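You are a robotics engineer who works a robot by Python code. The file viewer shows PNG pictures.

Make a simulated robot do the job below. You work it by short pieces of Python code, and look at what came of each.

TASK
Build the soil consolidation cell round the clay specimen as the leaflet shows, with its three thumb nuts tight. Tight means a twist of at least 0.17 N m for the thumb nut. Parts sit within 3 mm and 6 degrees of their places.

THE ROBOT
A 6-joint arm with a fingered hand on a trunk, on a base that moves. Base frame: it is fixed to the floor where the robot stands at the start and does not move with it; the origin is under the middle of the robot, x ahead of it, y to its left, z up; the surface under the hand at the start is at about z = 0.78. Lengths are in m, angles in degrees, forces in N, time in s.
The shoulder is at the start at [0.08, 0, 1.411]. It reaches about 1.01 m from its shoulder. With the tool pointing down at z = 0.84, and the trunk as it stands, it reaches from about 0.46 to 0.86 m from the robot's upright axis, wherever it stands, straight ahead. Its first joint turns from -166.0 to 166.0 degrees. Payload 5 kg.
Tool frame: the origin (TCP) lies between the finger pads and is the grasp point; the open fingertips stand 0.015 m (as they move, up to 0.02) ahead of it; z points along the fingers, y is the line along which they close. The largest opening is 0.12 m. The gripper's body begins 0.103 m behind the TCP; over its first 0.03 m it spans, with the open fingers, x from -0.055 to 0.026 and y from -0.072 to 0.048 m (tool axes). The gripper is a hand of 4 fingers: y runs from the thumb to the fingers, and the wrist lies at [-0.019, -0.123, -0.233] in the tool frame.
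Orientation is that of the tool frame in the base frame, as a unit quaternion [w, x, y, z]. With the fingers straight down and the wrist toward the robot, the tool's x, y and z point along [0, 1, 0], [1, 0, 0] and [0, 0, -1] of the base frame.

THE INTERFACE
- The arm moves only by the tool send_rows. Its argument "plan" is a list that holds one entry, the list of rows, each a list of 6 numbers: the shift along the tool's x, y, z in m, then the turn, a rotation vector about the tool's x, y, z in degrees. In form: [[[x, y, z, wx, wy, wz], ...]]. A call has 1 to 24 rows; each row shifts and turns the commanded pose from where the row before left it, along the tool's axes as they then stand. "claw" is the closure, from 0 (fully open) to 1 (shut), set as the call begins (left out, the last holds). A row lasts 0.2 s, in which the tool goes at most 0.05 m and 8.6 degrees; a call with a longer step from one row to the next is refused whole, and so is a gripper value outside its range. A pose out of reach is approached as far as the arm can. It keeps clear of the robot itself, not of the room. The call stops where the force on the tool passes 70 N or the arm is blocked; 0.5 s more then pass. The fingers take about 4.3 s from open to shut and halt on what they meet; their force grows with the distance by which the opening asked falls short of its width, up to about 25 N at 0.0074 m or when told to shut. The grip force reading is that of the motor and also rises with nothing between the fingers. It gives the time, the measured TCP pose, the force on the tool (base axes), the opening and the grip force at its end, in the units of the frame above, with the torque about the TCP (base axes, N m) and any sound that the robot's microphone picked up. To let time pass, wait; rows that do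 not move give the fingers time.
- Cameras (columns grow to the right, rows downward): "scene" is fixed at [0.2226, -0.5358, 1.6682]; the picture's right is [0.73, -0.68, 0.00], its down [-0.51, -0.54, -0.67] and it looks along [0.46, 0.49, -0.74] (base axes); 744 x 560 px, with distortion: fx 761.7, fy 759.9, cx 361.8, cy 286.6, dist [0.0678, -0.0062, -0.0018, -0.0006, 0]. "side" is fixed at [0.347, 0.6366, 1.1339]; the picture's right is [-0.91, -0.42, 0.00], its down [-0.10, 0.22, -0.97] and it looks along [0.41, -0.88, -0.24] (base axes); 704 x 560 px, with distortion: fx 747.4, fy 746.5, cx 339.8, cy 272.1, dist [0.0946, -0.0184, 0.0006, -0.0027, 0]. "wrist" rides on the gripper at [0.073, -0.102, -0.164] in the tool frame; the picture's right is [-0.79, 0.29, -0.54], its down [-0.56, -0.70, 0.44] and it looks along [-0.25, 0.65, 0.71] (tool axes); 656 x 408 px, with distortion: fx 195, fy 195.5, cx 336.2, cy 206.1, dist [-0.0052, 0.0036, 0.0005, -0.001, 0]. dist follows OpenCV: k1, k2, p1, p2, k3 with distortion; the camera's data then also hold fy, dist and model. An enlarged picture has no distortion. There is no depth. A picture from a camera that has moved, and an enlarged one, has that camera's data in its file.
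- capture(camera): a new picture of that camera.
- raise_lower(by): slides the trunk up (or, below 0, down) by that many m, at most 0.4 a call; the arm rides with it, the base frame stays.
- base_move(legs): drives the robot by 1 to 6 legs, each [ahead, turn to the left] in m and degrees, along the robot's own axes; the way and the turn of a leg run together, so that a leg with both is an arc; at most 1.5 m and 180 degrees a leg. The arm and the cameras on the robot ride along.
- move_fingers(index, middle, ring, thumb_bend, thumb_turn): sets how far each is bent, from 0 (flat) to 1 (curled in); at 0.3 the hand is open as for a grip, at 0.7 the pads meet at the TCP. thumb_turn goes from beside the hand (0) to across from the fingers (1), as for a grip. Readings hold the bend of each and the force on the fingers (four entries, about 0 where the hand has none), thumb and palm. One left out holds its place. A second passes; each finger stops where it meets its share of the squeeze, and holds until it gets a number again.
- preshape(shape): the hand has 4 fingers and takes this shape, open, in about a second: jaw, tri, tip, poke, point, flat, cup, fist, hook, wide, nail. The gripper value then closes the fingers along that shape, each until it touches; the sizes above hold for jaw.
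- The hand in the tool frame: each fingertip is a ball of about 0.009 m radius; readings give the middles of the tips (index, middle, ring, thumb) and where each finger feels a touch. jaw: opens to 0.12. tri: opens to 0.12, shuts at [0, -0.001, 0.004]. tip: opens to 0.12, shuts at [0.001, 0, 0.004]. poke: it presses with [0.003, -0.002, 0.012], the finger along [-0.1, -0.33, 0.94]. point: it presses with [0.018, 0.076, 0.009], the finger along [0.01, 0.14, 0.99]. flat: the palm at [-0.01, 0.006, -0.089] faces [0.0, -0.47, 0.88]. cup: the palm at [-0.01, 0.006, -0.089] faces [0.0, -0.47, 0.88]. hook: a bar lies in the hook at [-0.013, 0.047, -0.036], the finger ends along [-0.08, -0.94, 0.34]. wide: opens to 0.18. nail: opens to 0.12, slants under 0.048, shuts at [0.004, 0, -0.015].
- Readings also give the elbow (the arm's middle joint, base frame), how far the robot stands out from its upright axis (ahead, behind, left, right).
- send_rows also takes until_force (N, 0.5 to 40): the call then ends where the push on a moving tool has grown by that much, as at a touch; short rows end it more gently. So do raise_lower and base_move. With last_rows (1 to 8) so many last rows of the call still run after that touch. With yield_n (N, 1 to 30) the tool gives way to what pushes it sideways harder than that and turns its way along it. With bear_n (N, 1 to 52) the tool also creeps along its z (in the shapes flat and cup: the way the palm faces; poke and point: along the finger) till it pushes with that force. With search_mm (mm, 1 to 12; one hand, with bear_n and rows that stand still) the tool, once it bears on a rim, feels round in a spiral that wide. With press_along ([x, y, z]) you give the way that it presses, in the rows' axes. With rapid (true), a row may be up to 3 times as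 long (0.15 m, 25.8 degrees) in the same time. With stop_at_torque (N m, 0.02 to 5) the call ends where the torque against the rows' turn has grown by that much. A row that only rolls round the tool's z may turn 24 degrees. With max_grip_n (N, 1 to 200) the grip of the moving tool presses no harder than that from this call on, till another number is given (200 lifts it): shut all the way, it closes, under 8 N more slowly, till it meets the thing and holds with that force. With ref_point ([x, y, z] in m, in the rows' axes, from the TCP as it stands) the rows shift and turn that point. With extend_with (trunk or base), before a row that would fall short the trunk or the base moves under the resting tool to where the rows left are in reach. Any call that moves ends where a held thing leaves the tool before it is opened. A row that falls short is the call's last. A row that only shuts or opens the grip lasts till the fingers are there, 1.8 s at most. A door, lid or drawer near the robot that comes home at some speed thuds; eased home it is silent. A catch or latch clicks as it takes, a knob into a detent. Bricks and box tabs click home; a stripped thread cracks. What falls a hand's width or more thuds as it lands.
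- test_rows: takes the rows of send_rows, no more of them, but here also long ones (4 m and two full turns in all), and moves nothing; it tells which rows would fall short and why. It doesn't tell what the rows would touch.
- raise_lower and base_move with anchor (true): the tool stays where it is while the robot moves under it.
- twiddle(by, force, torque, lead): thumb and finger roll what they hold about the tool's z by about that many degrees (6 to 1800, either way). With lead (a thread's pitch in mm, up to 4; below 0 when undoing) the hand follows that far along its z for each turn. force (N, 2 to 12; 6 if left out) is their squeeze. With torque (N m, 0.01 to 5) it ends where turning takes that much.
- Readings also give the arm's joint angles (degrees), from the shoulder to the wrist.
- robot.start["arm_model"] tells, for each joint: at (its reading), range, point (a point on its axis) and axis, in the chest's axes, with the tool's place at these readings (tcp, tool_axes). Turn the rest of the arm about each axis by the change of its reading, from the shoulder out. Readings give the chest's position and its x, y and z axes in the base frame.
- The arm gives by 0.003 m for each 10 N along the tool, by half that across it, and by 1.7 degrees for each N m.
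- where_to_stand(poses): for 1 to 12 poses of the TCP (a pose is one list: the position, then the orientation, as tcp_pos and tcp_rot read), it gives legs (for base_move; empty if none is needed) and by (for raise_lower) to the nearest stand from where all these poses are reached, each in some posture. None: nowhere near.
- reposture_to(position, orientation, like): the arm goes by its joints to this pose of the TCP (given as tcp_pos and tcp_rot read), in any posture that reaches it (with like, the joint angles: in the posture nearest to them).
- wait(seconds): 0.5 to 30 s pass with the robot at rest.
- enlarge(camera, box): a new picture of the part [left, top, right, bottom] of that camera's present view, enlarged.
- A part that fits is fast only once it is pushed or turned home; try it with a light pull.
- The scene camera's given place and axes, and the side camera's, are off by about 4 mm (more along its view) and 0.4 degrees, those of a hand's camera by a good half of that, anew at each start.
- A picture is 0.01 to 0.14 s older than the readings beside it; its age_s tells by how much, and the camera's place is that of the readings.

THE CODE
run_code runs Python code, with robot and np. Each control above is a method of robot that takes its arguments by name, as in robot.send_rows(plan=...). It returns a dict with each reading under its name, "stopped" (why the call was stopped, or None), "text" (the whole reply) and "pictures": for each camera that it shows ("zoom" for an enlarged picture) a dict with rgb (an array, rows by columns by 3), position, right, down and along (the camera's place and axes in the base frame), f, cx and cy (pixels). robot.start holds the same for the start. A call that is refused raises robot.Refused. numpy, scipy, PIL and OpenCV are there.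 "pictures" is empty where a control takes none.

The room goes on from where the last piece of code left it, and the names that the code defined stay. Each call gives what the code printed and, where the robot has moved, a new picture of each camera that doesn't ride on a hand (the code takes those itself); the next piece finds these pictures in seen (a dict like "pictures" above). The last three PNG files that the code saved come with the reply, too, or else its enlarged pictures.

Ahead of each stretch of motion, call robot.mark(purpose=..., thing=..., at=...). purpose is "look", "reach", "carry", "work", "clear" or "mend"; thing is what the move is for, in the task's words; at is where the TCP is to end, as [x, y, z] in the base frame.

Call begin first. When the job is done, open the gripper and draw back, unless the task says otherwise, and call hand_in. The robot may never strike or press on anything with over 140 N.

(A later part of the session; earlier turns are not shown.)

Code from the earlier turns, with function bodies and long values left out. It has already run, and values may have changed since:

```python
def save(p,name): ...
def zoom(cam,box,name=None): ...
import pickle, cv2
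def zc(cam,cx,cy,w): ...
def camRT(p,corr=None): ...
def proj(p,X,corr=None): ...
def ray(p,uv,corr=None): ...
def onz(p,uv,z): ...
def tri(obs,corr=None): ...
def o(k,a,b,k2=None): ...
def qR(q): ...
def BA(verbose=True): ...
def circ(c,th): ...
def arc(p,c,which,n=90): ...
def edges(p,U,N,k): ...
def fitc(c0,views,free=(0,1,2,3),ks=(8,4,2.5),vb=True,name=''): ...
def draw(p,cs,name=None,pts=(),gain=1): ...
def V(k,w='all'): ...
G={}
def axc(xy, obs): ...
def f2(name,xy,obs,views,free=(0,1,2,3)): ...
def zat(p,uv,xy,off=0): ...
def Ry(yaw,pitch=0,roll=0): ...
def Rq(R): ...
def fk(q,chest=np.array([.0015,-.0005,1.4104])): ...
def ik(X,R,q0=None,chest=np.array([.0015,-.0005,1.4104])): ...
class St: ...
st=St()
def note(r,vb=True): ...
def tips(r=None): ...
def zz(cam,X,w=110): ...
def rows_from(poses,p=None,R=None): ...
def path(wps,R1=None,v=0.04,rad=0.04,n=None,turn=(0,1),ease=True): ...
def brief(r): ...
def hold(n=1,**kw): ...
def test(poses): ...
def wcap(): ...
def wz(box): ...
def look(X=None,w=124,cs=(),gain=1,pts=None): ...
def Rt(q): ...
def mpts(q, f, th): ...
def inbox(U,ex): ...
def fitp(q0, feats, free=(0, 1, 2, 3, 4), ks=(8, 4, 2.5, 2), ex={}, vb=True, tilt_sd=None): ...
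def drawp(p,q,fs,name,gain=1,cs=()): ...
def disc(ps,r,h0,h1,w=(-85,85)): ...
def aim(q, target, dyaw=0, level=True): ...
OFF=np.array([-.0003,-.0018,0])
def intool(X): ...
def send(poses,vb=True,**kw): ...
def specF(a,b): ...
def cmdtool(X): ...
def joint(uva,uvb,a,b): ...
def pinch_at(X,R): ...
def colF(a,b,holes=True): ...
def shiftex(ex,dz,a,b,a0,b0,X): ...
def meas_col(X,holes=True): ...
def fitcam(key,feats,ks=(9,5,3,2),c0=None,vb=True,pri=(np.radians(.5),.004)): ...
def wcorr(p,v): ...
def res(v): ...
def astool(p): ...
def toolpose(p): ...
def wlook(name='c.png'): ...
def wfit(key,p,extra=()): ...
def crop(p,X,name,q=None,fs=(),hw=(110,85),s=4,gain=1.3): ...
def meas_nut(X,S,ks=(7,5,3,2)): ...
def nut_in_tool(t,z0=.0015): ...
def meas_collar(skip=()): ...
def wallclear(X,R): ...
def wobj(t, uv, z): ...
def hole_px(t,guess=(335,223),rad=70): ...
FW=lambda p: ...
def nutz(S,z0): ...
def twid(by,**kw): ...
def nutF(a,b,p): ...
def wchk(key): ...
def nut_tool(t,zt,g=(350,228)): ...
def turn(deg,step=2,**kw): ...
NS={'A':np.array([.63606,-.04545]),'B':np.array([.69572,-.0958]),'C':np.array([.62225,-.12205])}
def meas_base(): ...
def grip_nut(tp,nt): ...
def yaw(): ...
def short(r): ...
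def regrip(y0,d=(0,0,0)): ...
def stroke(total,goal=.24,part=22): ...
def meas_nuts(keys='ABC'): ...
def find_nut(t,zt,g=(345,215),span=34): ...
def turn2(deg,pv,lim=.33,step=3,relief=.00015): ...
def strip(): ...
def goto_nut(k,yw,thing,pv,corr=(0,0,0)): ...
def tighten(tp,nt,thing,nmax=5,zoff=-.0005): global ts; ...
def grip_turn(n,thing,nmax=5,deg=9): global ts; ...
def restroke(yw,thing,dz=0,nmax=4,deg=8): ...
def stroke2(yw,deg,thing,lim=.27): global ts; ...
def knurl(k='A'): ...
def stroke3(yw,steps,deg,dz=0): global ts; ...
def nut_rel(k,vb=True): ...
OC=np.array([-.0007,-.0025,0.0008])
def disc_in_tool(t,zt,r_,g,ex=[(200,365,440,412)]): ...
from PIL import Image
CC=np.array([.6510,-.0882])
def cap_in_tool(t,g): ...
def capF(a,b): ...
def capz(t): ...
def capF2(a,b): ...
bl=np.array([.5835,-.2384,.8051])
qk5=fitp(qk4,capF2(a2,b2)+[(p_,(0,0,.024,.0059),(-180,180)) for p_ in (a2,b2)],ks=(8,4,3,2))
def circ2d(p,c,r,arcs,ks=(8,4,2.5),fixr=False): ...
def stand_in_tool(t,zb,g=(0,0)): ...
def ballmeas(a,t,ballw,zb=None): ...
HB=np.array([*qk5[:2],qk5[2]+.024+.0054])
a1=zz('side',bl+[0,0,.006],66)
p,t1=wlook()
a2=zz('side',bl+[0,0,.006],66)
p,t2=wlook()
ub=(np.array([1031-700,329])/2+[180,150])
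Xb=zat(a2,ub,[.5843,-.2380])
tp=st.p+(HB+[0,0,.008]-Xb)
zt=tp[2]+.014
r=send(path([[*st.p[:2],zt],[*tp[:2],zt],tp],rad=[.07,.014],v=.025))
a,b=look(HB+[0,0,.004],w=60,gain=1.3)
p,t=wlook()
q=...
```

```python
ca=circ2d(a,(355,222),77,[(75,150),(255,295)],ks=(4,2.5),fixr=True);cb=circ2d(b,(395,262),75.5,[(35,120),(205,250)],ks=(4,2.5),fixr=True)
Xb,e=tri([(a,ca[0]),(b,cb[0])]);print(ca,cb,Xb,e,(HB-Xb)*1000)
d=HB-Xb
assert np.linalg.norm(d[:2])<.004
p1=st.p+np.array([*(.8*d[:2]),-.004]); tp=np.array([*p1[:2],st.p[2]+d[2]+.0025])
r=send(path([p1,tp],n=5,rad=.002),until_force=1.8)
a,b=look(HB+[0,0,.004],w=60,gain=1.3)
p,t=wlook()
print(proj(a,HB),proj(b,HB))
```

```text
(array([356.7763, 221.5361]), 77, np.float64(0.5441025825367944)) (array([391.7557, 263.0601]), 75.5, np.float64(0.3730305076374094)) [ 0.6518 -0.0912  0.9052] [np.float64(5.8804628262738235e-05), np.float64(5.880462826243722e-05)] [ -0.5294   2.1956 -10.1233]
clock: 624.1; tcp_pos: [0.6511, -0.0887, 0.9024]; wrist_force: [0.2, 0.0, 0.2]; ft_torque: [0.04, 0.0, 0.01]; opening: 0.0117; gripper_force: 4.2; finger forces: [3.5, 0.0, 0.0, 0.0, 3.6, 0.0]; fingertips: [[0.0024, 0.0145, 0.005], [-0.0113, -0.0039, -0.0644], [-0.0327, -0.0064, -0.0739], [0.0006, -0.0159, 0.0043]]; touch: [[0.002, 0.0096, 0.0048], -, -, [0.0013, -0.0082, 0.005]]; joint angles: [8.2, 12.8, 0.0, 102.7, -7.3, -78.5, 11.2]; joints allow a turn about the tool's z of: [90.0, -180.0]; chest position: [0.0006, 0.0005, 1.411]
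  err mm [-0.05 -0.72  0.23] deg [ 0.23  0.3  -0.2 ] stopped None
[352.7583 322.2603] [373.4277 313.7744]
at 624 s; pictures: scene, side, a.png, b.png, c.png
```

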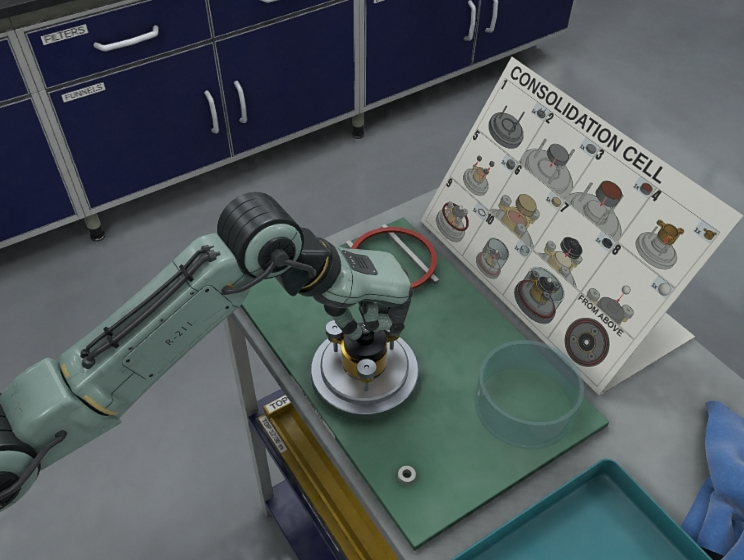

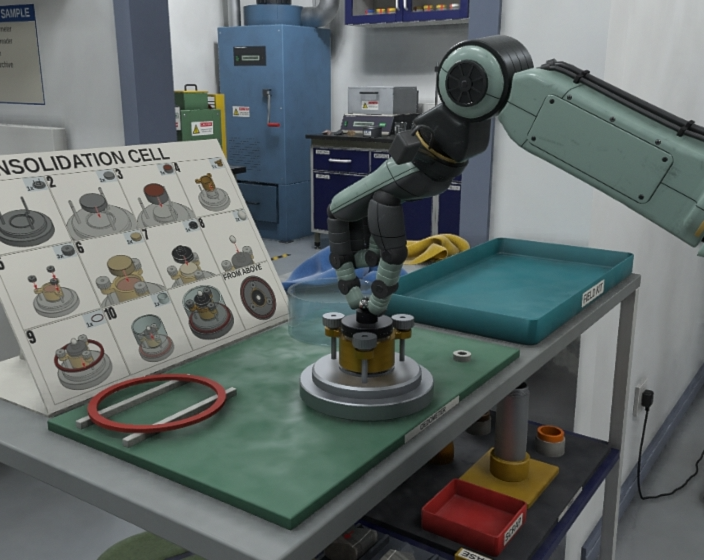

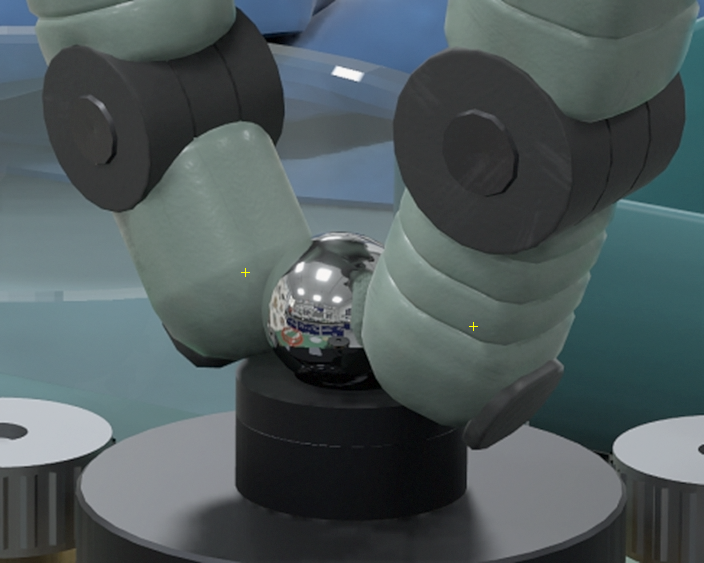

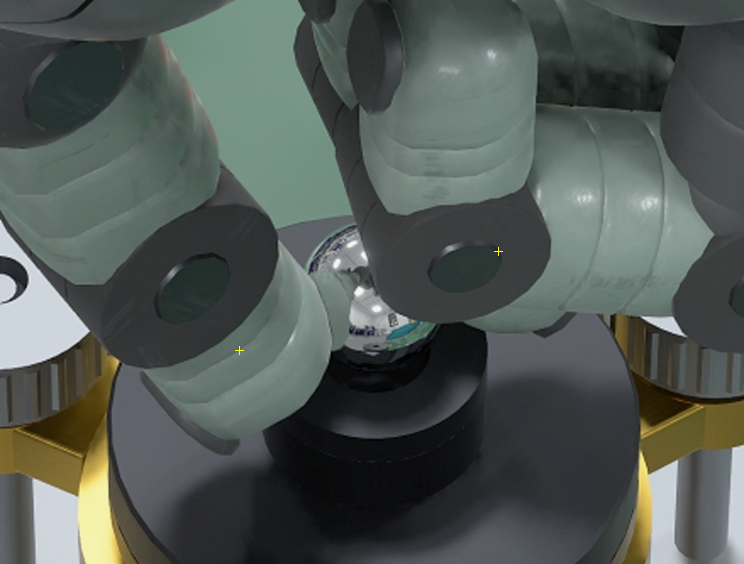

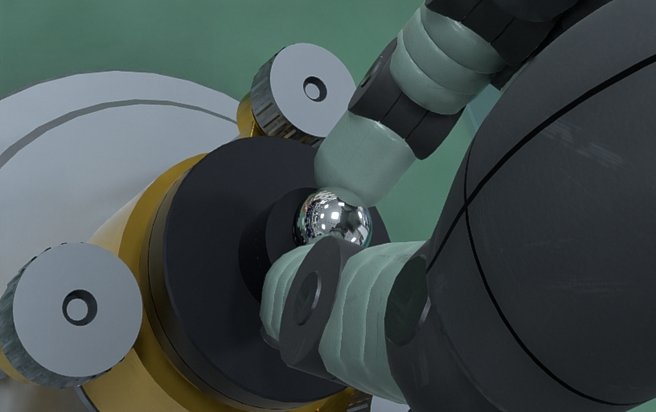

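```python
robot.mark(purpose='clear',thing='steel ball',at=list(st.p+[0,0,.03]))
r=hold(1,claw=.78,vb=False);short(r)
a,b=look(HB+[0,0,.004],w=60,gain=1.3)
ca=circ2d(a,proj(a,HB),77,[(140,300)],ks=(6,4,2.5),fixr=True);print(ca,proj(a,HB))
SE=np.array([.8353,.0416])
a2,b2=zz('side',[*SE,.802],230),zz('scene',[*SE,.802],150)
draw(a2,[G['seal_o'],G['seal_i']],'b.png',pts=[[.947,.084,.78],[.91,-.123,.78]]);draw(b2,[G['seal_o'],G['seal_i']],'c.png',pts=[[.947,.084,.78],[.91,-.123,.78]])
print(G['seal_o'],G['seal_i'],G['wall_o'],G['wall_i'],G['led_top'],G['led_ch'],G['step_top'],G['step_ch'])
for yw in (-20,-10,0,10):
    print(yw,ik(np.array([*SE,.80]),Ry(yw),st.r['joint angles']),ik(np.array([*CC,.822]),Ry(yw),st.r['joint angles']))
```

```text
t 625.8 F [0.1, 0.6, -0.5] T [0.01, -0.03, -0.01] fing [0.1, 0.0, 0.1, 0.1, 0.1, 0.1] z 0.9023 yaw -20.0 None  []
(array([353.1102, 327.5824]), 77, np.float64(1.1143666284095701)) [352.7583 322.2603]
[0.8353 0.0416 0.8041 0.0699] [0.8353 0.0416 0.8041 0.0617] [ 0.7757 -0.2729  0.8516  0.067 ] [ 0.7748 -0.2734  0.8516  0.0616] [ 0.6513 -0.088   0.812   0.0738] [ 0.6513 -0.088   0.8107  0.075 ] [ 0.6513 -0.088   0.8239  0.0585] [ 0.6513 -0.0879  0.8215  0.0611]
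-20 (array([ -5.9295,  44.3892,   0.    ,  32.6829, -21.8051, -45.0717,  37.0001]), np.float64(2.3356552800471245e-13)) (array([  8.1633,  10.4679,   0.    ,  92.364 ,  -7.7222, -66.613 ,  12.5857]), np.float64(3.5232914841291853e-13))
-10 (array([ -4.0028,  42.9431,   0.    ,  35.5096, -12.3276, -42.9454,  20.3549]), np.float64(1.9231107287857967e-12)) (array([ 10.9032,  10.6578,   0.    ,  92.1117,   0.6027, -65.7742,  -0.9653]), np.float64(9.527717229461455e-13))
0 (array([ -2.0347,  43.0705,   0.    ,  35.263 ,  -1.8397, -41.3647,   3.0093]), np.float64(8.366483300436439e-13)) (array([ 13.5177,  11.5162,   0.    ,  90.9605,   8.8299, -66.4979, -14.4092]), np.float64(4.236927018625267e-12))
10 (array([ -0.1242,  44.8159,   0.    ,  31.8434,   9.1705, -40.4317, -14.917 ]), np.float64(4.244363410217687e-13)) (array([ 15.8638,  13.0008,   0.    ,  88.9346,  16.3819, -68.6134, -27.2793]), np.float64(1.7176673997202862e-13))
at 626 s; pictures: scene, side, a.png, b.png, c.png
```

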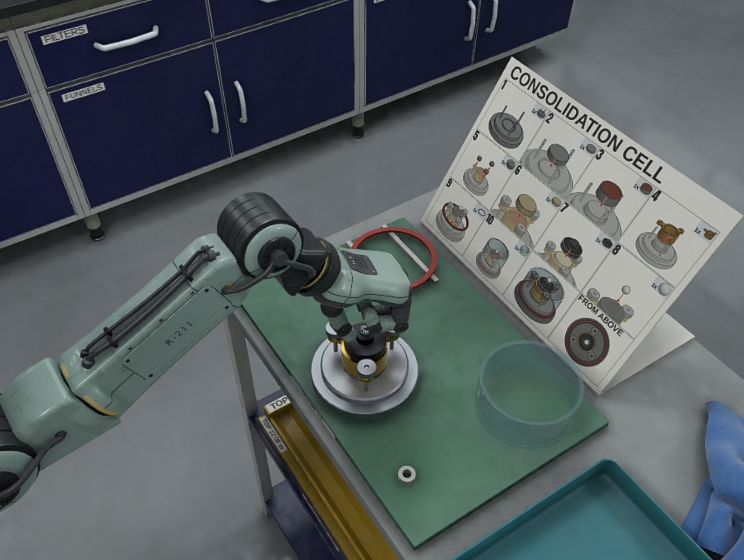

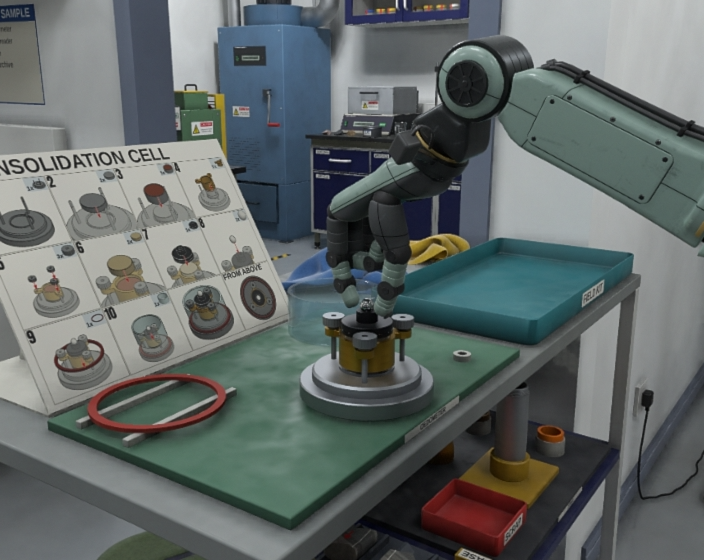

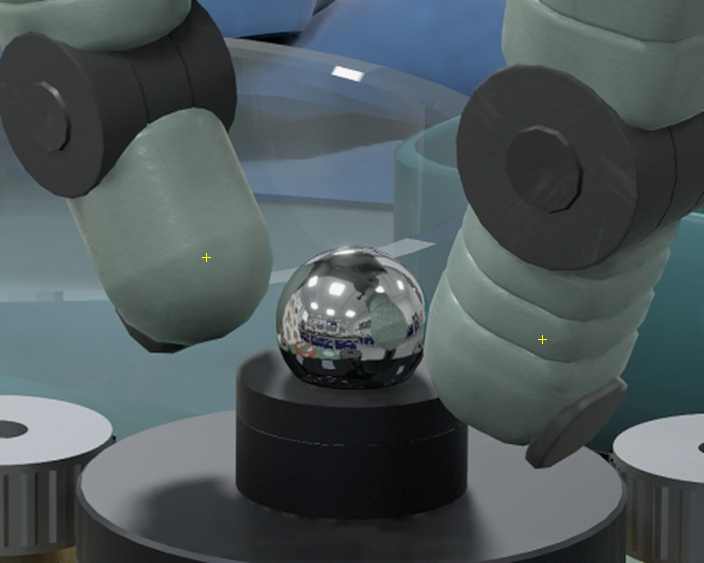

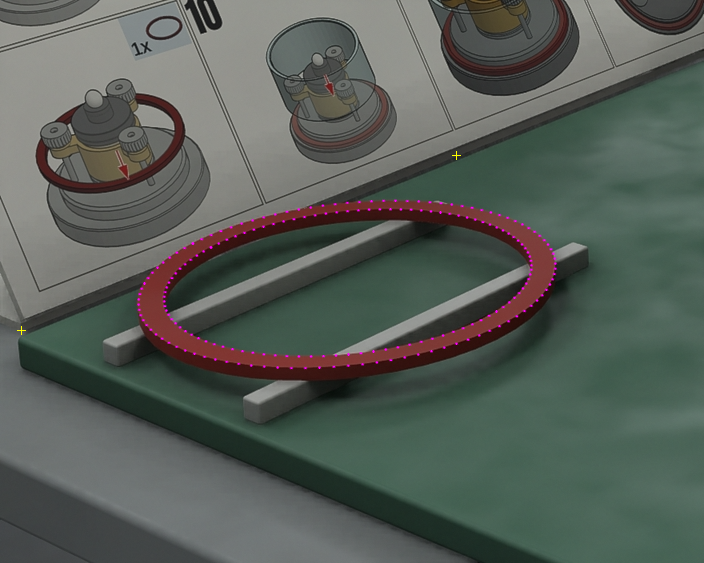

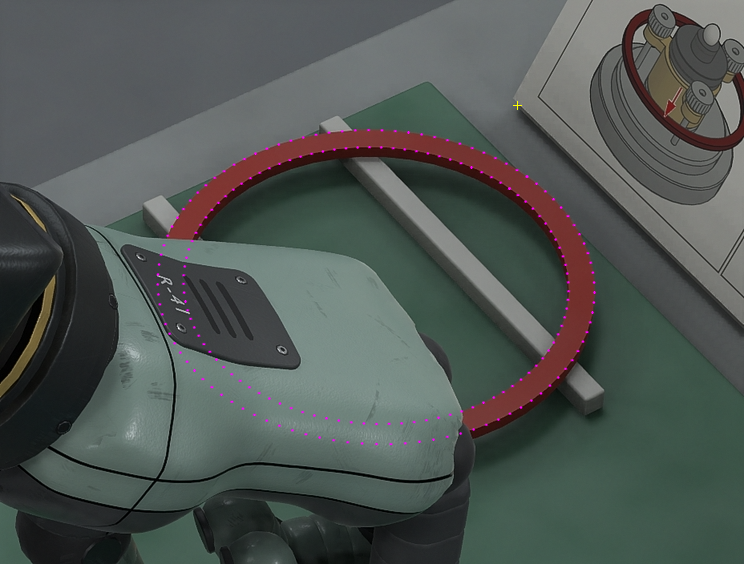

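```python
tR=Ry(-10)
tp=np.array([*SE,.802])-OC-tR@np.array([-.005,0,0])
robot.mark(purpose='reach',thing='seal ring',at=list(tp))
hv=tp+[0,0,.04]
r=send(path([[*st.p[:2],.94],[*(hv[:2]-[.02,.01]),.925],hv],tR,rad=[.018,.08],v=.04,turn=(.1,.9)))
r=note(robot.preshape(shape='wide'),False);brief(r);print(r['bend'])
a,b=look([*SE,.87],w=290,pts=tips()+OFF)
c=robot.capture(camera='wrist')['pictures']['wrist'];Image.fromarray(c['rgb']).save('c.png')
```

```text
clock: 628.4; tcp_pos: [0.8373, 0.0502, 0.8428]; wrist_force: [0.5, 0.1, 1.0]; ft_torque: [-0.01, 0.03, 0.01]; opening: 0.0264; gripper_force: 0.0; finger forces: [0.0, 0.0, 0.1, 0.1, 0.0, 0.1]; fingertips: [[0.0006, 0.022, 0.0052], [-0.0116, -0.0035, -0.0562], [-0.0335, -0.0083, -0.0659], [-0.0006, -0.0241, 0.004]]; joint angles: [-4.6, 41.1, 0.0, 46.3, -11.0, -51.8, 18.8]; joints allow a turn about the tool's z of: [30.0, -40.0]; chest position: [0.0008, 0.0007, 1.411]
  err mm [0.43 1.18 1.6 ] deg [-0.   -0.   -0.07] stopped None
clock: 629.3; tcp_pos: [0.8371, 0.048, 0.8407]; wrist_force: [0.6, -0.4, 0.1]; ft_torque: [0.0, 0.0, 0.02]; opening: 0.1732; gripper_force: 0.0; finger forces: [0.1, 0.0, 0.0, 0.0, 0.0, 0.1]; fingertips: [[0.0057, 0.097, -0.0183], [-0.0149, 0.0963, -0.0172], [-0.0367, 0.091, -0.0177], [-0.0011, -0.0982, -0.0171]]; joint angles: [-4.6, 41.0, 0.0, 46.3, -11.0, -51.7, 18.8]; chest position: [0.0008, 0.0005, 1.411]
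  err mm [ 0.23 -1.02 -0.5 ] deg [ 0.07 -0.09 -0.07] stopped None
[0.15, 0.17, 0.18, 0.0, 1.0]
Traceback (most recent call last):
  File "code20", line 7, in look
    a=zz('side',X,w*1.1);b=zz('scene',X,w)
  File "code17", line 15, in zz
    u=proj(S0[cam],X); p=zc(cam,u[0],u[1],w); p['cam']=cam; return p
                         ~~^^^^^^^^^^^^^^^^^
  File "code5", line 8, in zc
    return zoom(cam,[int(cx-w/2),int(cy-h/2),int(cx+w/2),int(cy+h/2)])
  File "code1", line 5, in zoom
    r=robot.enlarge(camera=cam,box=box)
Refused: -4 is not a number from 0 to 704
at 629 s; pictures: scene, side
```

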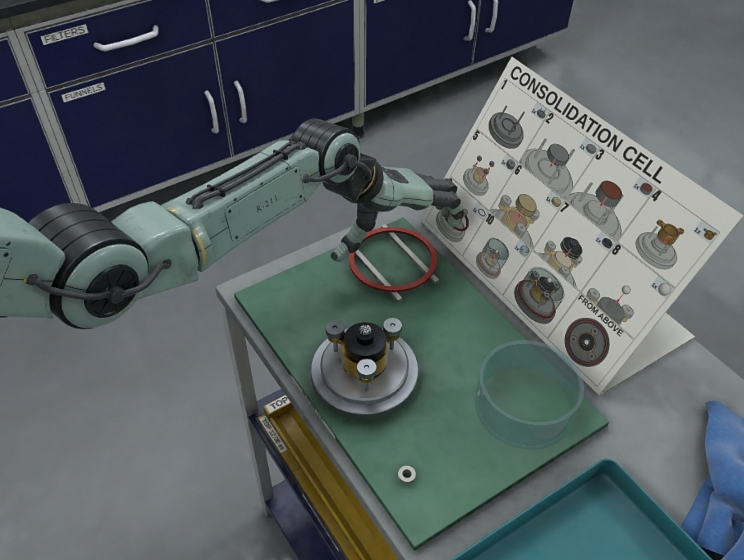

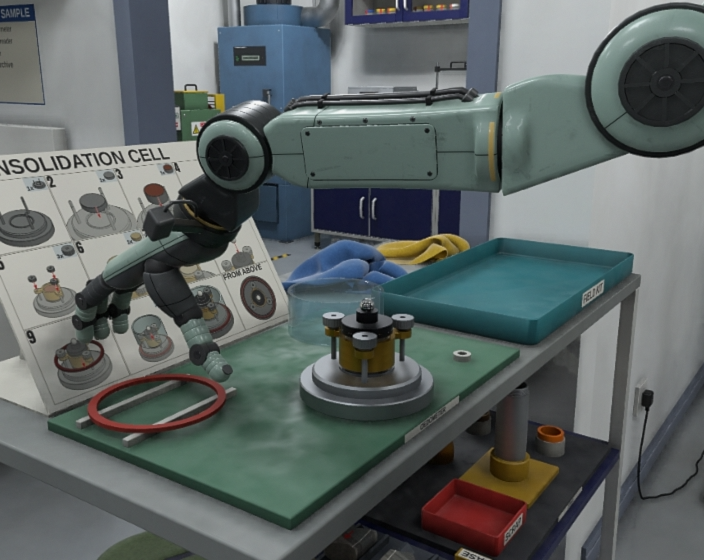

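```python
r=send(path([st.p+[0,0,-.022]],n=6),claw=.18,until_force=3)
print(r['bend'])
a,b=look([*SE,.85],w=250,pts=tips()+OFF)
b=zz('scene',[*SE,.85],190);draw(b,[],'b.png',pts=tips()+OFF)
pw=wz([215,135,445,335]);tw=astool(pw);draw(tw,[],'c.png',pts=np.array(r['fingertips']))
```

```text
clock: 631.1; tcp_pos: [0.8365, 0.048, 0.819]; wrist_force: [0.0, -0.3, -0.9]; ft_torque: [0.0, 0.01, -0.02]; opening: 0.1479; gripper_force: 0.1; finger forces: [0.1, 0.1, 0.0, 0.0, 0.0, 0.0]; fingertips: [[0.0079, 0.0818, -0.0048], [-0.0144, 0.084, -0.0037], [-0.0368, 0.0844, -0.0084], [-0.0004, -0.0836, -0.0061]]; joint angles: [-4.5, 42.3, 0.0, 40.0, -11.9, -46.8, 20.1]; joints allow a turn about the tool's z of: [30.0, -40.0]; chest position: [0.0006, 0.0005, 1.411]
  err mm [-0.37 -1.02 -0.2 ] deg [ 0.16 -0.01 -0.07] stopped None
[0.24, 0.24, 0.22, 0.0, 1.0]
at 631 s; pictures: scene, side, a.png, b.png, c.png
```

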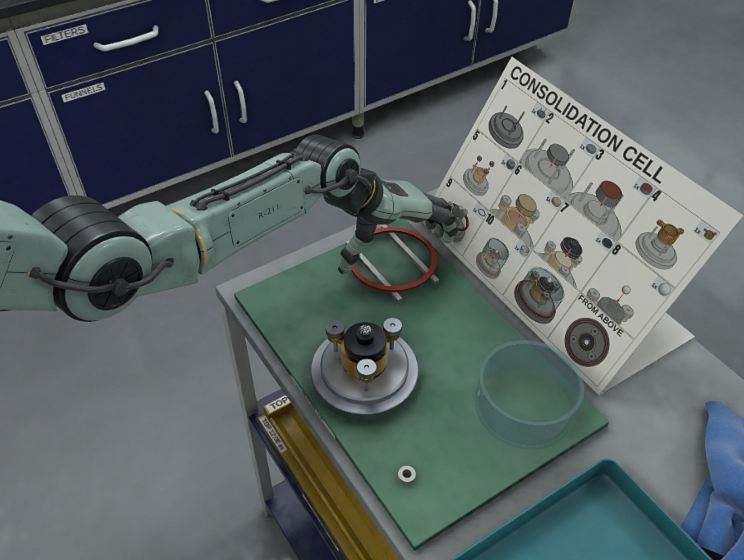

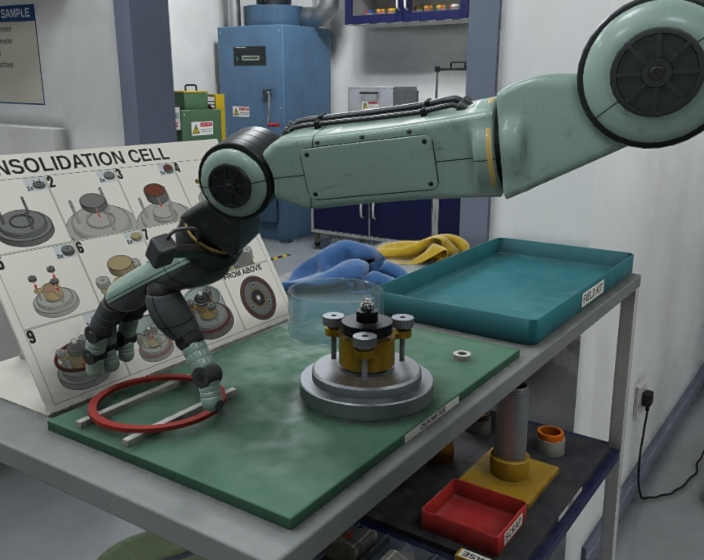

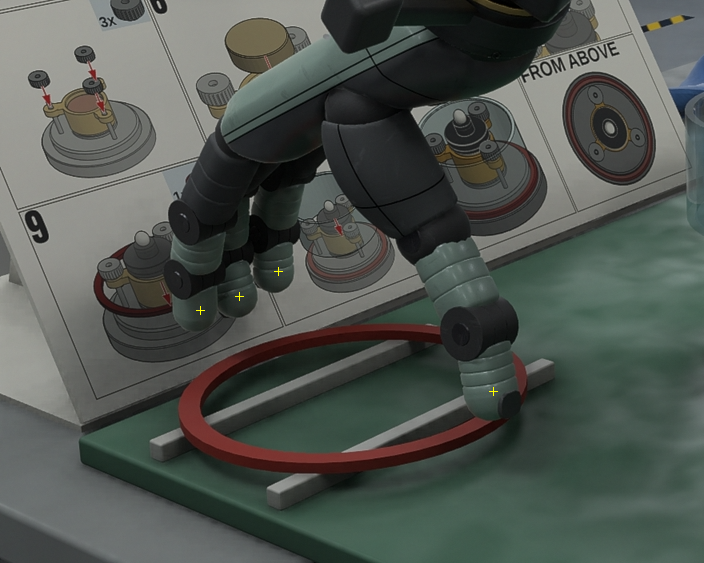

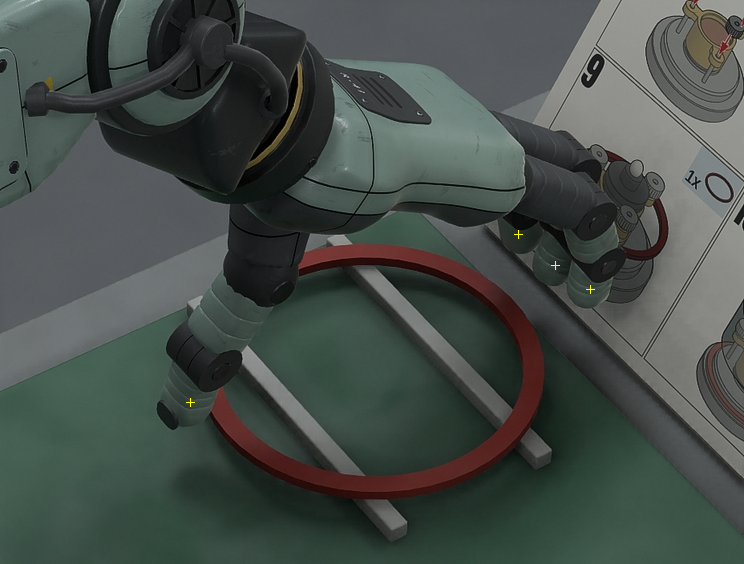

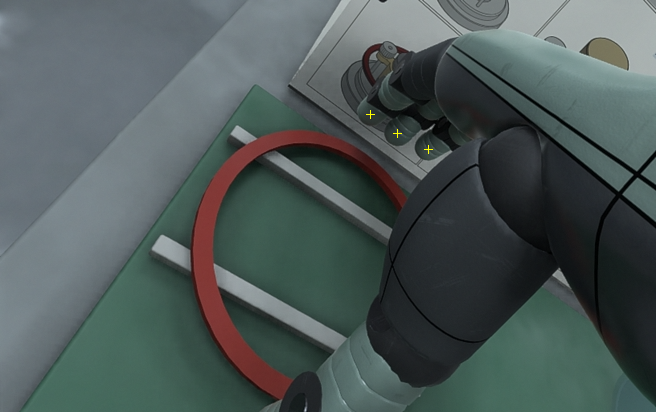

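```python
sf=[(0,0,0,.0699),(0,0,0,.0617),(0,0,.004,.0699)]
def seal_in_tool(tw,g,free=(0,1,2)):
    q=fitp(g,[(tw,(0,0,0,.0699),(-180,180)),(tw,(0,0,0,.0617),(-180,180))],free=free,ks=(8,5,3,2),ex={'tool':[(395,0,656,412),(275,230,656,412)]});drawp(tw,q,sf,'c.png');return q
q=seal_in_tool(tw,[-.005,0,.015])
Rw=qR(r['tcp_rot']);O=np.array([*SE,.8041])-Rw@q[:3];print('TCP vision',O,O-st.p)
HW=dict(a=a,b=b,tw=tw,O=O,R=Rw)
def cellpts(yw,zring,cx=-.005,zt=-.002):
    # cell features in tool frame when ring mid-plane is at world zring
    R_=Ry(yw);out=[]
    th=np.linspace(0,2*np.pi,40)
    for c in [[*CC,.8777,.0285],[*CC,.8897,.012],[*CC,.8951,.008],[*CC,.9008,.0056],[*CC,.903,.001]]+[[*n[:2],.8757,.0126] for n in (NS.values() if isinstance(NS,dict) else NS)]:
        out.append((circ(c,th)-[*CC,zring])@R_+[cx,0,zt])
    return out
def overlay(yw,zring):
    ims=[]
    for p_ in (HW['a'],HW['b'],HW['tw']):
        im=draw(p_,[],gain=1.5)
        for X in cellpts(yw,zring):
            if p_['cam']!='tool': X=X@HW['R'].T+HW['O']
            cv2.polylines(im,[np.round(proj(p_,X)).astype(np.int32)],False,(255,0,255),1,cv2.LINE_AA)
        ims.append(im)
    return ims
for n,im in zip('abc',overlay(-10,.822)): Image.fromarray(im).save(n+'.png')
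```

```text
pos [-5.86 -0.25 13.41] rot [0. 0. 0.] n 66 inl 66 med 0.24 sd [0.14 0.25 0.41]
TCP vision [0.8366 0.0473 0.8175] [-0.0003 -0.0017 -0.0017]
at 631 s; pictures: a.png, b.png, c.png
```

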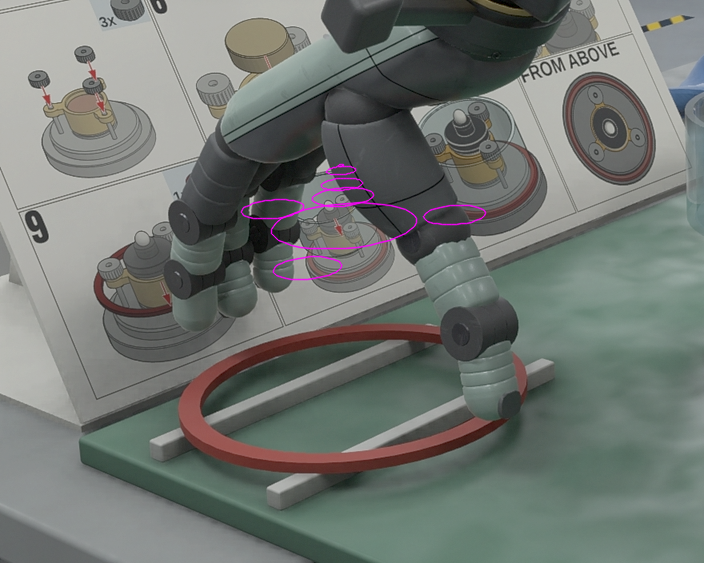

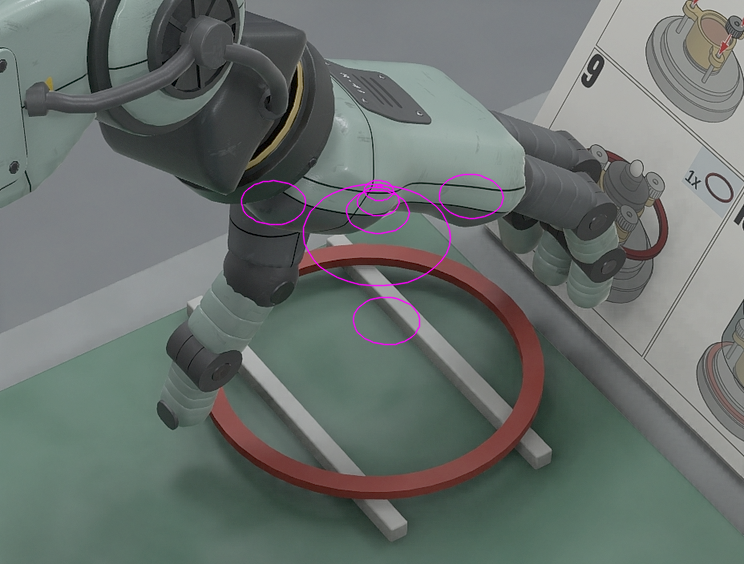

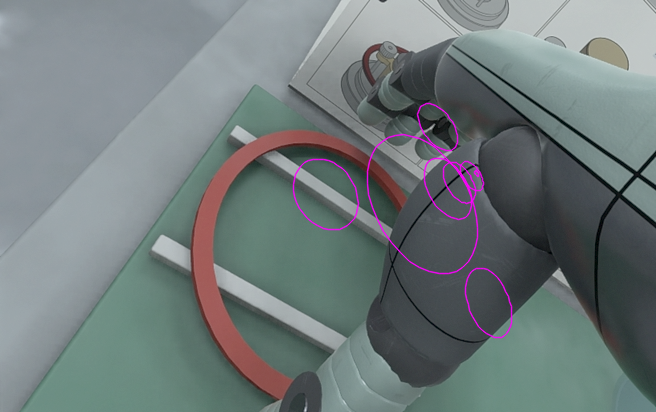

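```python
A_,B_,T_=HW['a'],HW['b'],HW['tw']
def intool(p):
    t=dict(p);t['position']=HW['R'].T@(np.array(p['position'])-HW['O'])
    for k in ('right','down','along'): t[k]=HW['R'].T@np.array(p[k])
    return t
At,Bt=intool(A_),intool(B_)
J={}
for n,obs in dict(ttip=[(At,(490,393)),(Bt,(186,404))],tip=[(At,(479,326)),(Bt,(204,357))],tmcp=[(At,(436,243)),(Bt,(262,277)),(T_,(408,345))],tcmc=[(At,(364,115)),(T_,(525,185))],
   itip=[(At,(195,311)),(Bt,(519,234)),(T_,(370,115))],rtip=[(At,(274,272)),(Bt,(589,288)),(T_,(428,148))],rdip=[(At,(274,234)),(Bt,(598,255))],rpip=[(At,(280,180)),(Bt,(589,211))],ipip=[(At,(195,214)),(Bt,(566,152))]).items():
    X,e=tri(obs);J[n]=X;print(n,np.round(X*1000,1),np.round(np.array(e)*1000,1))
def onx(p,uv,x):
    C,d=ray(p,uv);return C+d*(x-C[0])/d[0]
print('index mcp',onx(At,(240,138),.014)*1000,'ring mcp',onx(Bt,(520,180),-.034)*1000)
# metacarpal radius from the silhouettes
def raydist(p,uv,P0,P1):
    C,d=ray(p,uv);s=np.linspace(-.2,1.2,141);X=P0+s[:,None]*(P1-P0);D=np.linalg.norm(np.cross(X-C,d),axis=1);return round(s[D.argmin()],2),round(D.min()*1000,1)
for p_,uvs in ((At,[(322,135),(330,170),(360,210),(397,238),(417,125),(445,180),(468,222)]),(T_,[(480,140),(425,178),(390,250),(380,297),(550,255),(480,340)]),(Bt,[(229,215),(224,270),(306,237),(299,280)])):
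    print([raydist(p_,u,J['tcmc'],J['tmcp']) for u in uvs])
```

```text
ttip [ -0.1 -84.5  -7. ] [0.9 0.9]
tip [ -2.7 -77.6 -32. ] [1. 1.]
tmcp [ -4.8 -54.3 -61.7] [1.1 1.5 2. ]
tcmc [   6.1  -27.7 -110.8] [0.4 0.4]
itip [ 7.6 82.7 -4.8] [1.3 0.1 1.4]
rtip [-36.4  85.   -9. ] [0.7 0.2 0.6]
rdip [-38.   86.2 -27.3] [0.5 0.5]
rpip [-37.4  79.  -54.2] [0.7 0.7]
ipip [ -1.5  94.7 -47.1] [3.2 3.2]
index mcp [ 14.      37.0869 -92.5126] ring mcp [-34.      45.3647 -85.7117]
[(np.float64(-0.02), np.float64(17.0)), (np.float64(0.21), np.float64(21.2)), (np.float64(0.54), np.float64(19.3)), (np.float64(0.84), np.float64(12.8)), (np.float64(0.24), np.float64(15.7)), (np.float64(0.66), np.float64(14.1)), (np.float64(0.99), np.float64(13.5))]
[(np.float64(-0.07), np.float64(15.2)), (np.float64(0.22), np.float64(21.3)), (np.float64(0.64), np.float64(18.3)), (np.float64(0.91), np.float64(13.0)), (np.float64(0.18), np.float64(13.5)), (np.float64(0.7), np.float64(14.3))]
[(np.float64(0.63), np.float64(18.2)), (np.float64(1.01), np.float64(13.8)), (np.float64(0.62), np.float64(12.0)), (np.float64(0.92), np.float64(14.5))]
at 631 s; pictures: none, as the robot has not moved
```

```python
tp=st.p+[0,0,-.0178];tR=Ry(-10,-.8)
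r=send(path([tp],tR,n=5),until_force=2.5)
a=zz('side',[*SE,.815],200);draw(a,[],'a.png',pts=tips()+OFF)
b=zz('scene',[*SE,.81],150);draw(b,[],'b.png',pts=tips()+OFF)
pw=wz([215,135,445,335]);tw=astool(pw);q=seal_in_tool(tw,[-.0058,0,-.004,np.radians(.8),0])
q=seal_in_tool(tw,q,free=range(5))
```

```text
clock: 632.5; tcp_pos: [0.8378, 0.0465, 0.8021]; wrist_force: [0.1, -0.8, 0.7]; ft_torque: [0.03, 0.0, -0.01]; opening: 0.1473; gripper_force: 0.0; finger forces: [0.1, 0.0, 0.0, 0.0, 0.0, 0.0]; fingertips: [[0.0083, 0.0824, -0.0042], [-0.0134, 0.083, -0.0043], [-0.0346, 0.0829, -0.0087], [-0.0004, -0.0836, -0.0061]]; joint angles: [-4.4, 43.2, 0.0, 35.0, -12.9, -42.1, 21.4]; joints allow a turn about the tool's z of: [20.0, -30.0]; chest position: [0.0008, 0.0005, 1.411]
  err mm [ 0.93 -2.52  0.7 ] deg [0.41 0.11 0.02] stopped None
pos [-5.01 -1.08 -3.26] rot [0.8 0.  0. ] n 60 inl 59 med 0.21 sd [0.12 0.28 0.44]
pos [-4.92 -1.56 -4.33] rot [ 1.26 -0.25  0.  ] n 60 inl 59 med 0.24 sd [0.22 0.94 1.9  0.85 0.61]
at 633 s; pictures: scene, side, a.png, b.png, c.png
```

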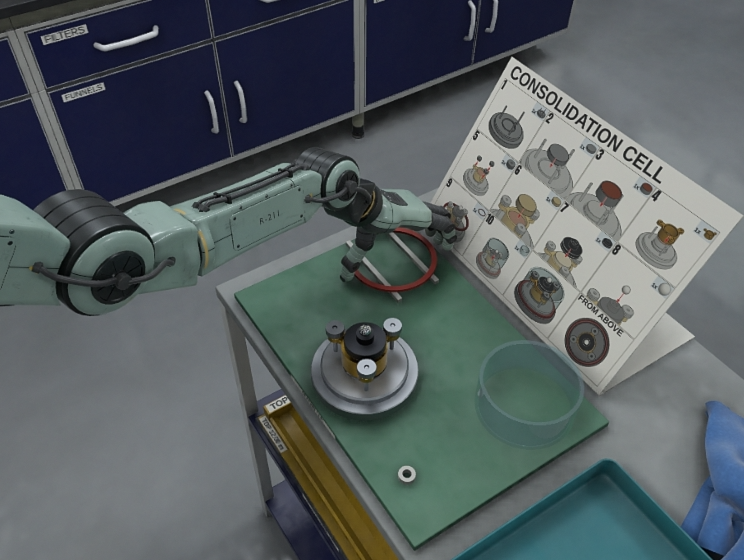

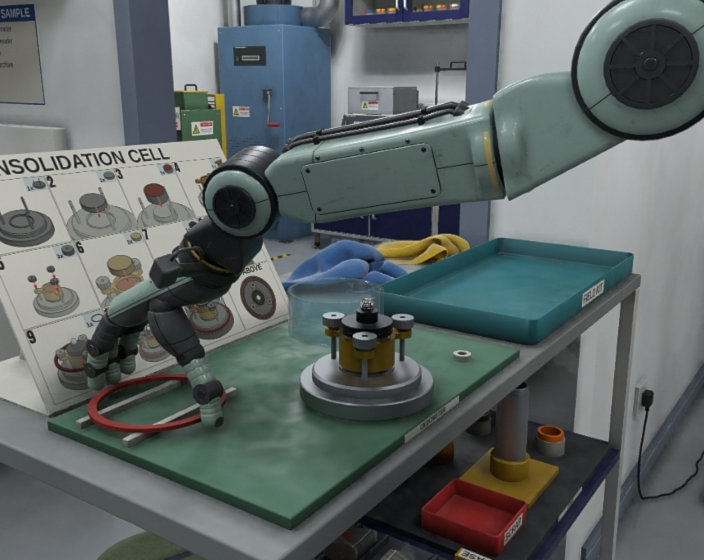

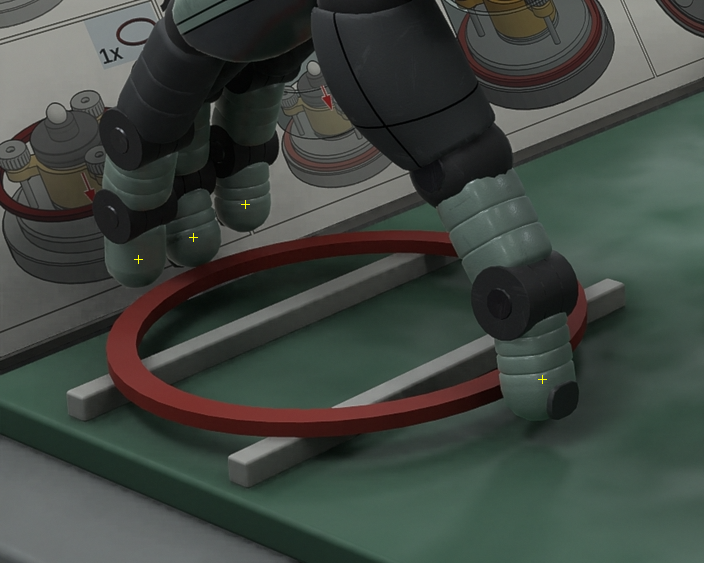

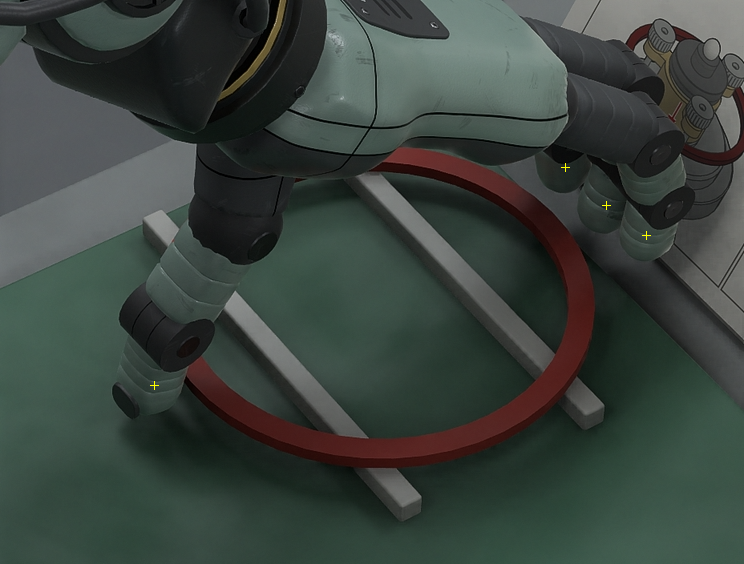

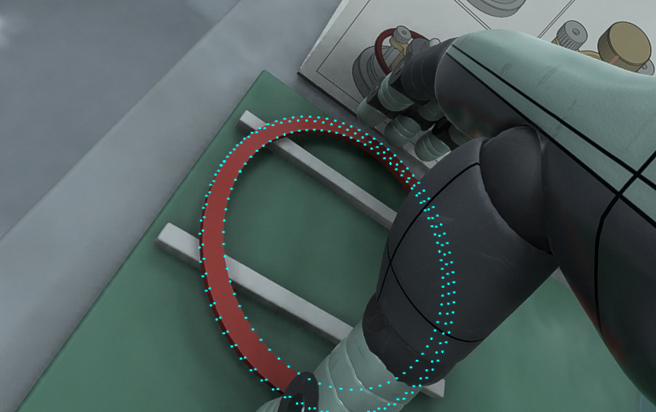

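```python
def tipw(k,rad,arcs_a,arcs_b):
    X0=tips()[k]+OFF+[.0005,0,-.001]
    a_=zz('side',X0,70);b_=zz('scene',X0,60);o=[]
    for p_,ar in ((a_,arcs_a),(b_,arcs_b)):
        sc=p_['f']/np.linalg.norm(X0-np.array(p_['position']))
        c=circ2d(p_,proj(p_,X0),rad*sc,ar,ks=(20,10,5,2.5),fixr=True);o.append((p_,c[0]))
        im=draw(p_,[],gain=1.4);cv2.circle(im,(int(c[0][0]),int(c[0][1])),int(c[1]),(255,0,255),1,cv2.LINE_AA);tipw.ims.append(im[130:430,200:520])
    X,e=tri(o);print(k,np.round(X*1000,1),np.round(e[0]*1000,2),'vs reading',np.round((X-tips()[k])*1000,1));return X
tipw.ims=[]
Xt=tipw(3,.0096,[(80,175)],[(0,95)]);Xi=tipw(0,.0088,[(20,170)],[(60,190)]);Xm=tipw(1,.0088,[(0,150)],[(85,190)])
Image.fromarray(np.vstack([np.hstack(tipw.ims[0::2]),np.hstack(tipw.ims[1::2])])).save('a.png')
for X in (Xt,Xi,Xm): print(np.linalg.norm(X[:2]-SE))
```

```text
3 [755.9  61.3 805.6] 0.02 vs reading [ 0.5  0.7 -1.7]
0 [920.4  39.6 806.6] 0.1 vs reading [ 0.  -0.8 -0.6]
1 [916.4  17.7 806.2] 0.29 vs reading [-0.8 -1.2 -1.1]
0.08183175648962689
0.08508140314312701
0.08454949731520947
at 633 s; pictures: a.png
```

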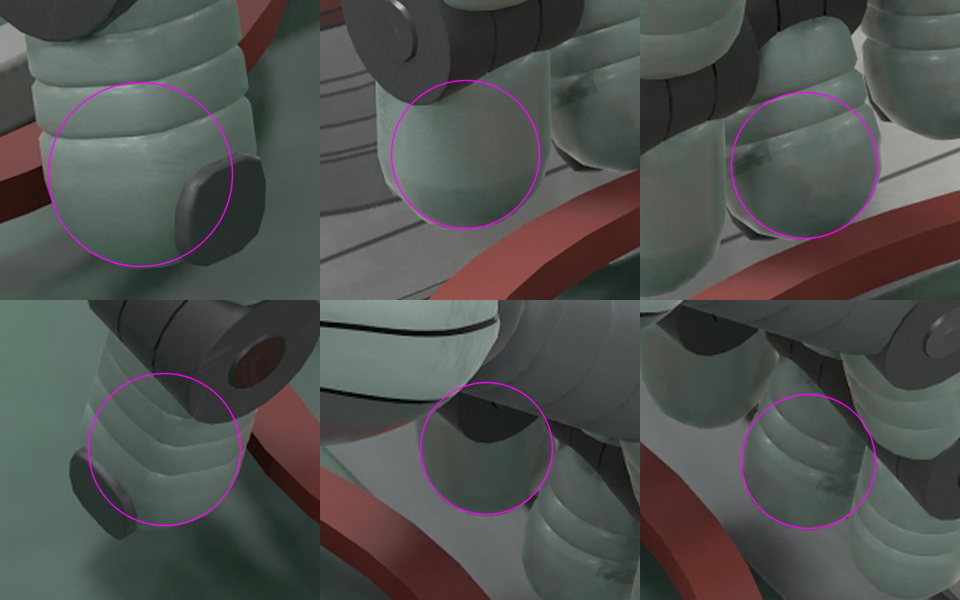

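```python
tp=st.p+[0,0,-.0017]+st.R@np.array([0,-.0005,0]);tR=Ry(-10,-1.3)
r=send([(tp,tR)]*2,vb=False);short(r)
r=hold(2,claw=1.0,max_grip_n=5)
a=zz('side',[*SE,.815],200);draw(a,[],'a.png',pts=tips()+OFF)
b=zz('scene',[*SE,.81],150);draw(b,[],'b.png',pts=tips()+OFF)
pw=wz([215,135,445,335]);tw=astool(pw);q=seal_in_tool(tw,[-.005,0,-.005,np.radians(1.2),0])
Rw=qR(r['tcp_rot']);print([None if u is None else np.round(Rw@np.array(u)+r['tcp_pos'],4) for u in r['touch']],tips())
```

```text
t 633.1 F [0.1, -2.3, -0.7] T [-0.02, 0.01, 0.0] fing [0.0, 0.0, 0.0, 0.0, 0.1, 0.1] z 0.7991 yaw -10.0 None  []
clock: 634.6; tcp_pos: [0.8355, 0.0471, 0.8005]; wrist_force: [0.2, -0.4, 1.4]; mean force: [-0.27, 0.04, 1.14]; ft_torque: [0.0, -0.04, 0.04]; opening: 0.1359; gripper_force: 5.5; finger forces: [3.1, 1.6, 0.1, 0.1, 4.9, 0.1]; fingertips: [[0.0083, 0.0754, 0.0011], [-0.0138, 0.0765, -0.0001], [-0.0345, 0.0705, -0.0002], [-0.0006, -0.0782, -0.0028]]; touch: [[0.0068, 0.068, -0.0015], [-0.013, 0.068, 0.001], -, [-0.0011, -0.0704, -0.0044]]; joint angles: [-4.6, 42.9, 0.0, 35.2, -13.6, -41.7, 21.8]; joints allow a turn about the tool's z of: [20.0, -30.0]; chest position: [0.0005, 0.0004, 1.411]
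  err mm [-0.88 -2.01  0.81] deg [-0.03  0.16 -0.07] stopped None
pos [-4.98  1.07 -3.88] rot [1.2 0.  0. ] n 58 inl 51 med 0.27 sd [0.14 0.44 0.65]
[array([0.9036, 0.0419, 0.8034]), array([0.9002, 0.0224, 0.8009]), None, array([0.7659, 0.0583, 0.8035])] [[0.9112 0.0421 0.8009]
 [0.9084 0.0201 0.8021]
 [0.8989 0.0008 0.8021]
 [0.7584 0.0602 0.8017]]
at 635 s; pictures: scene, side, a.png, b.png, c.png
```

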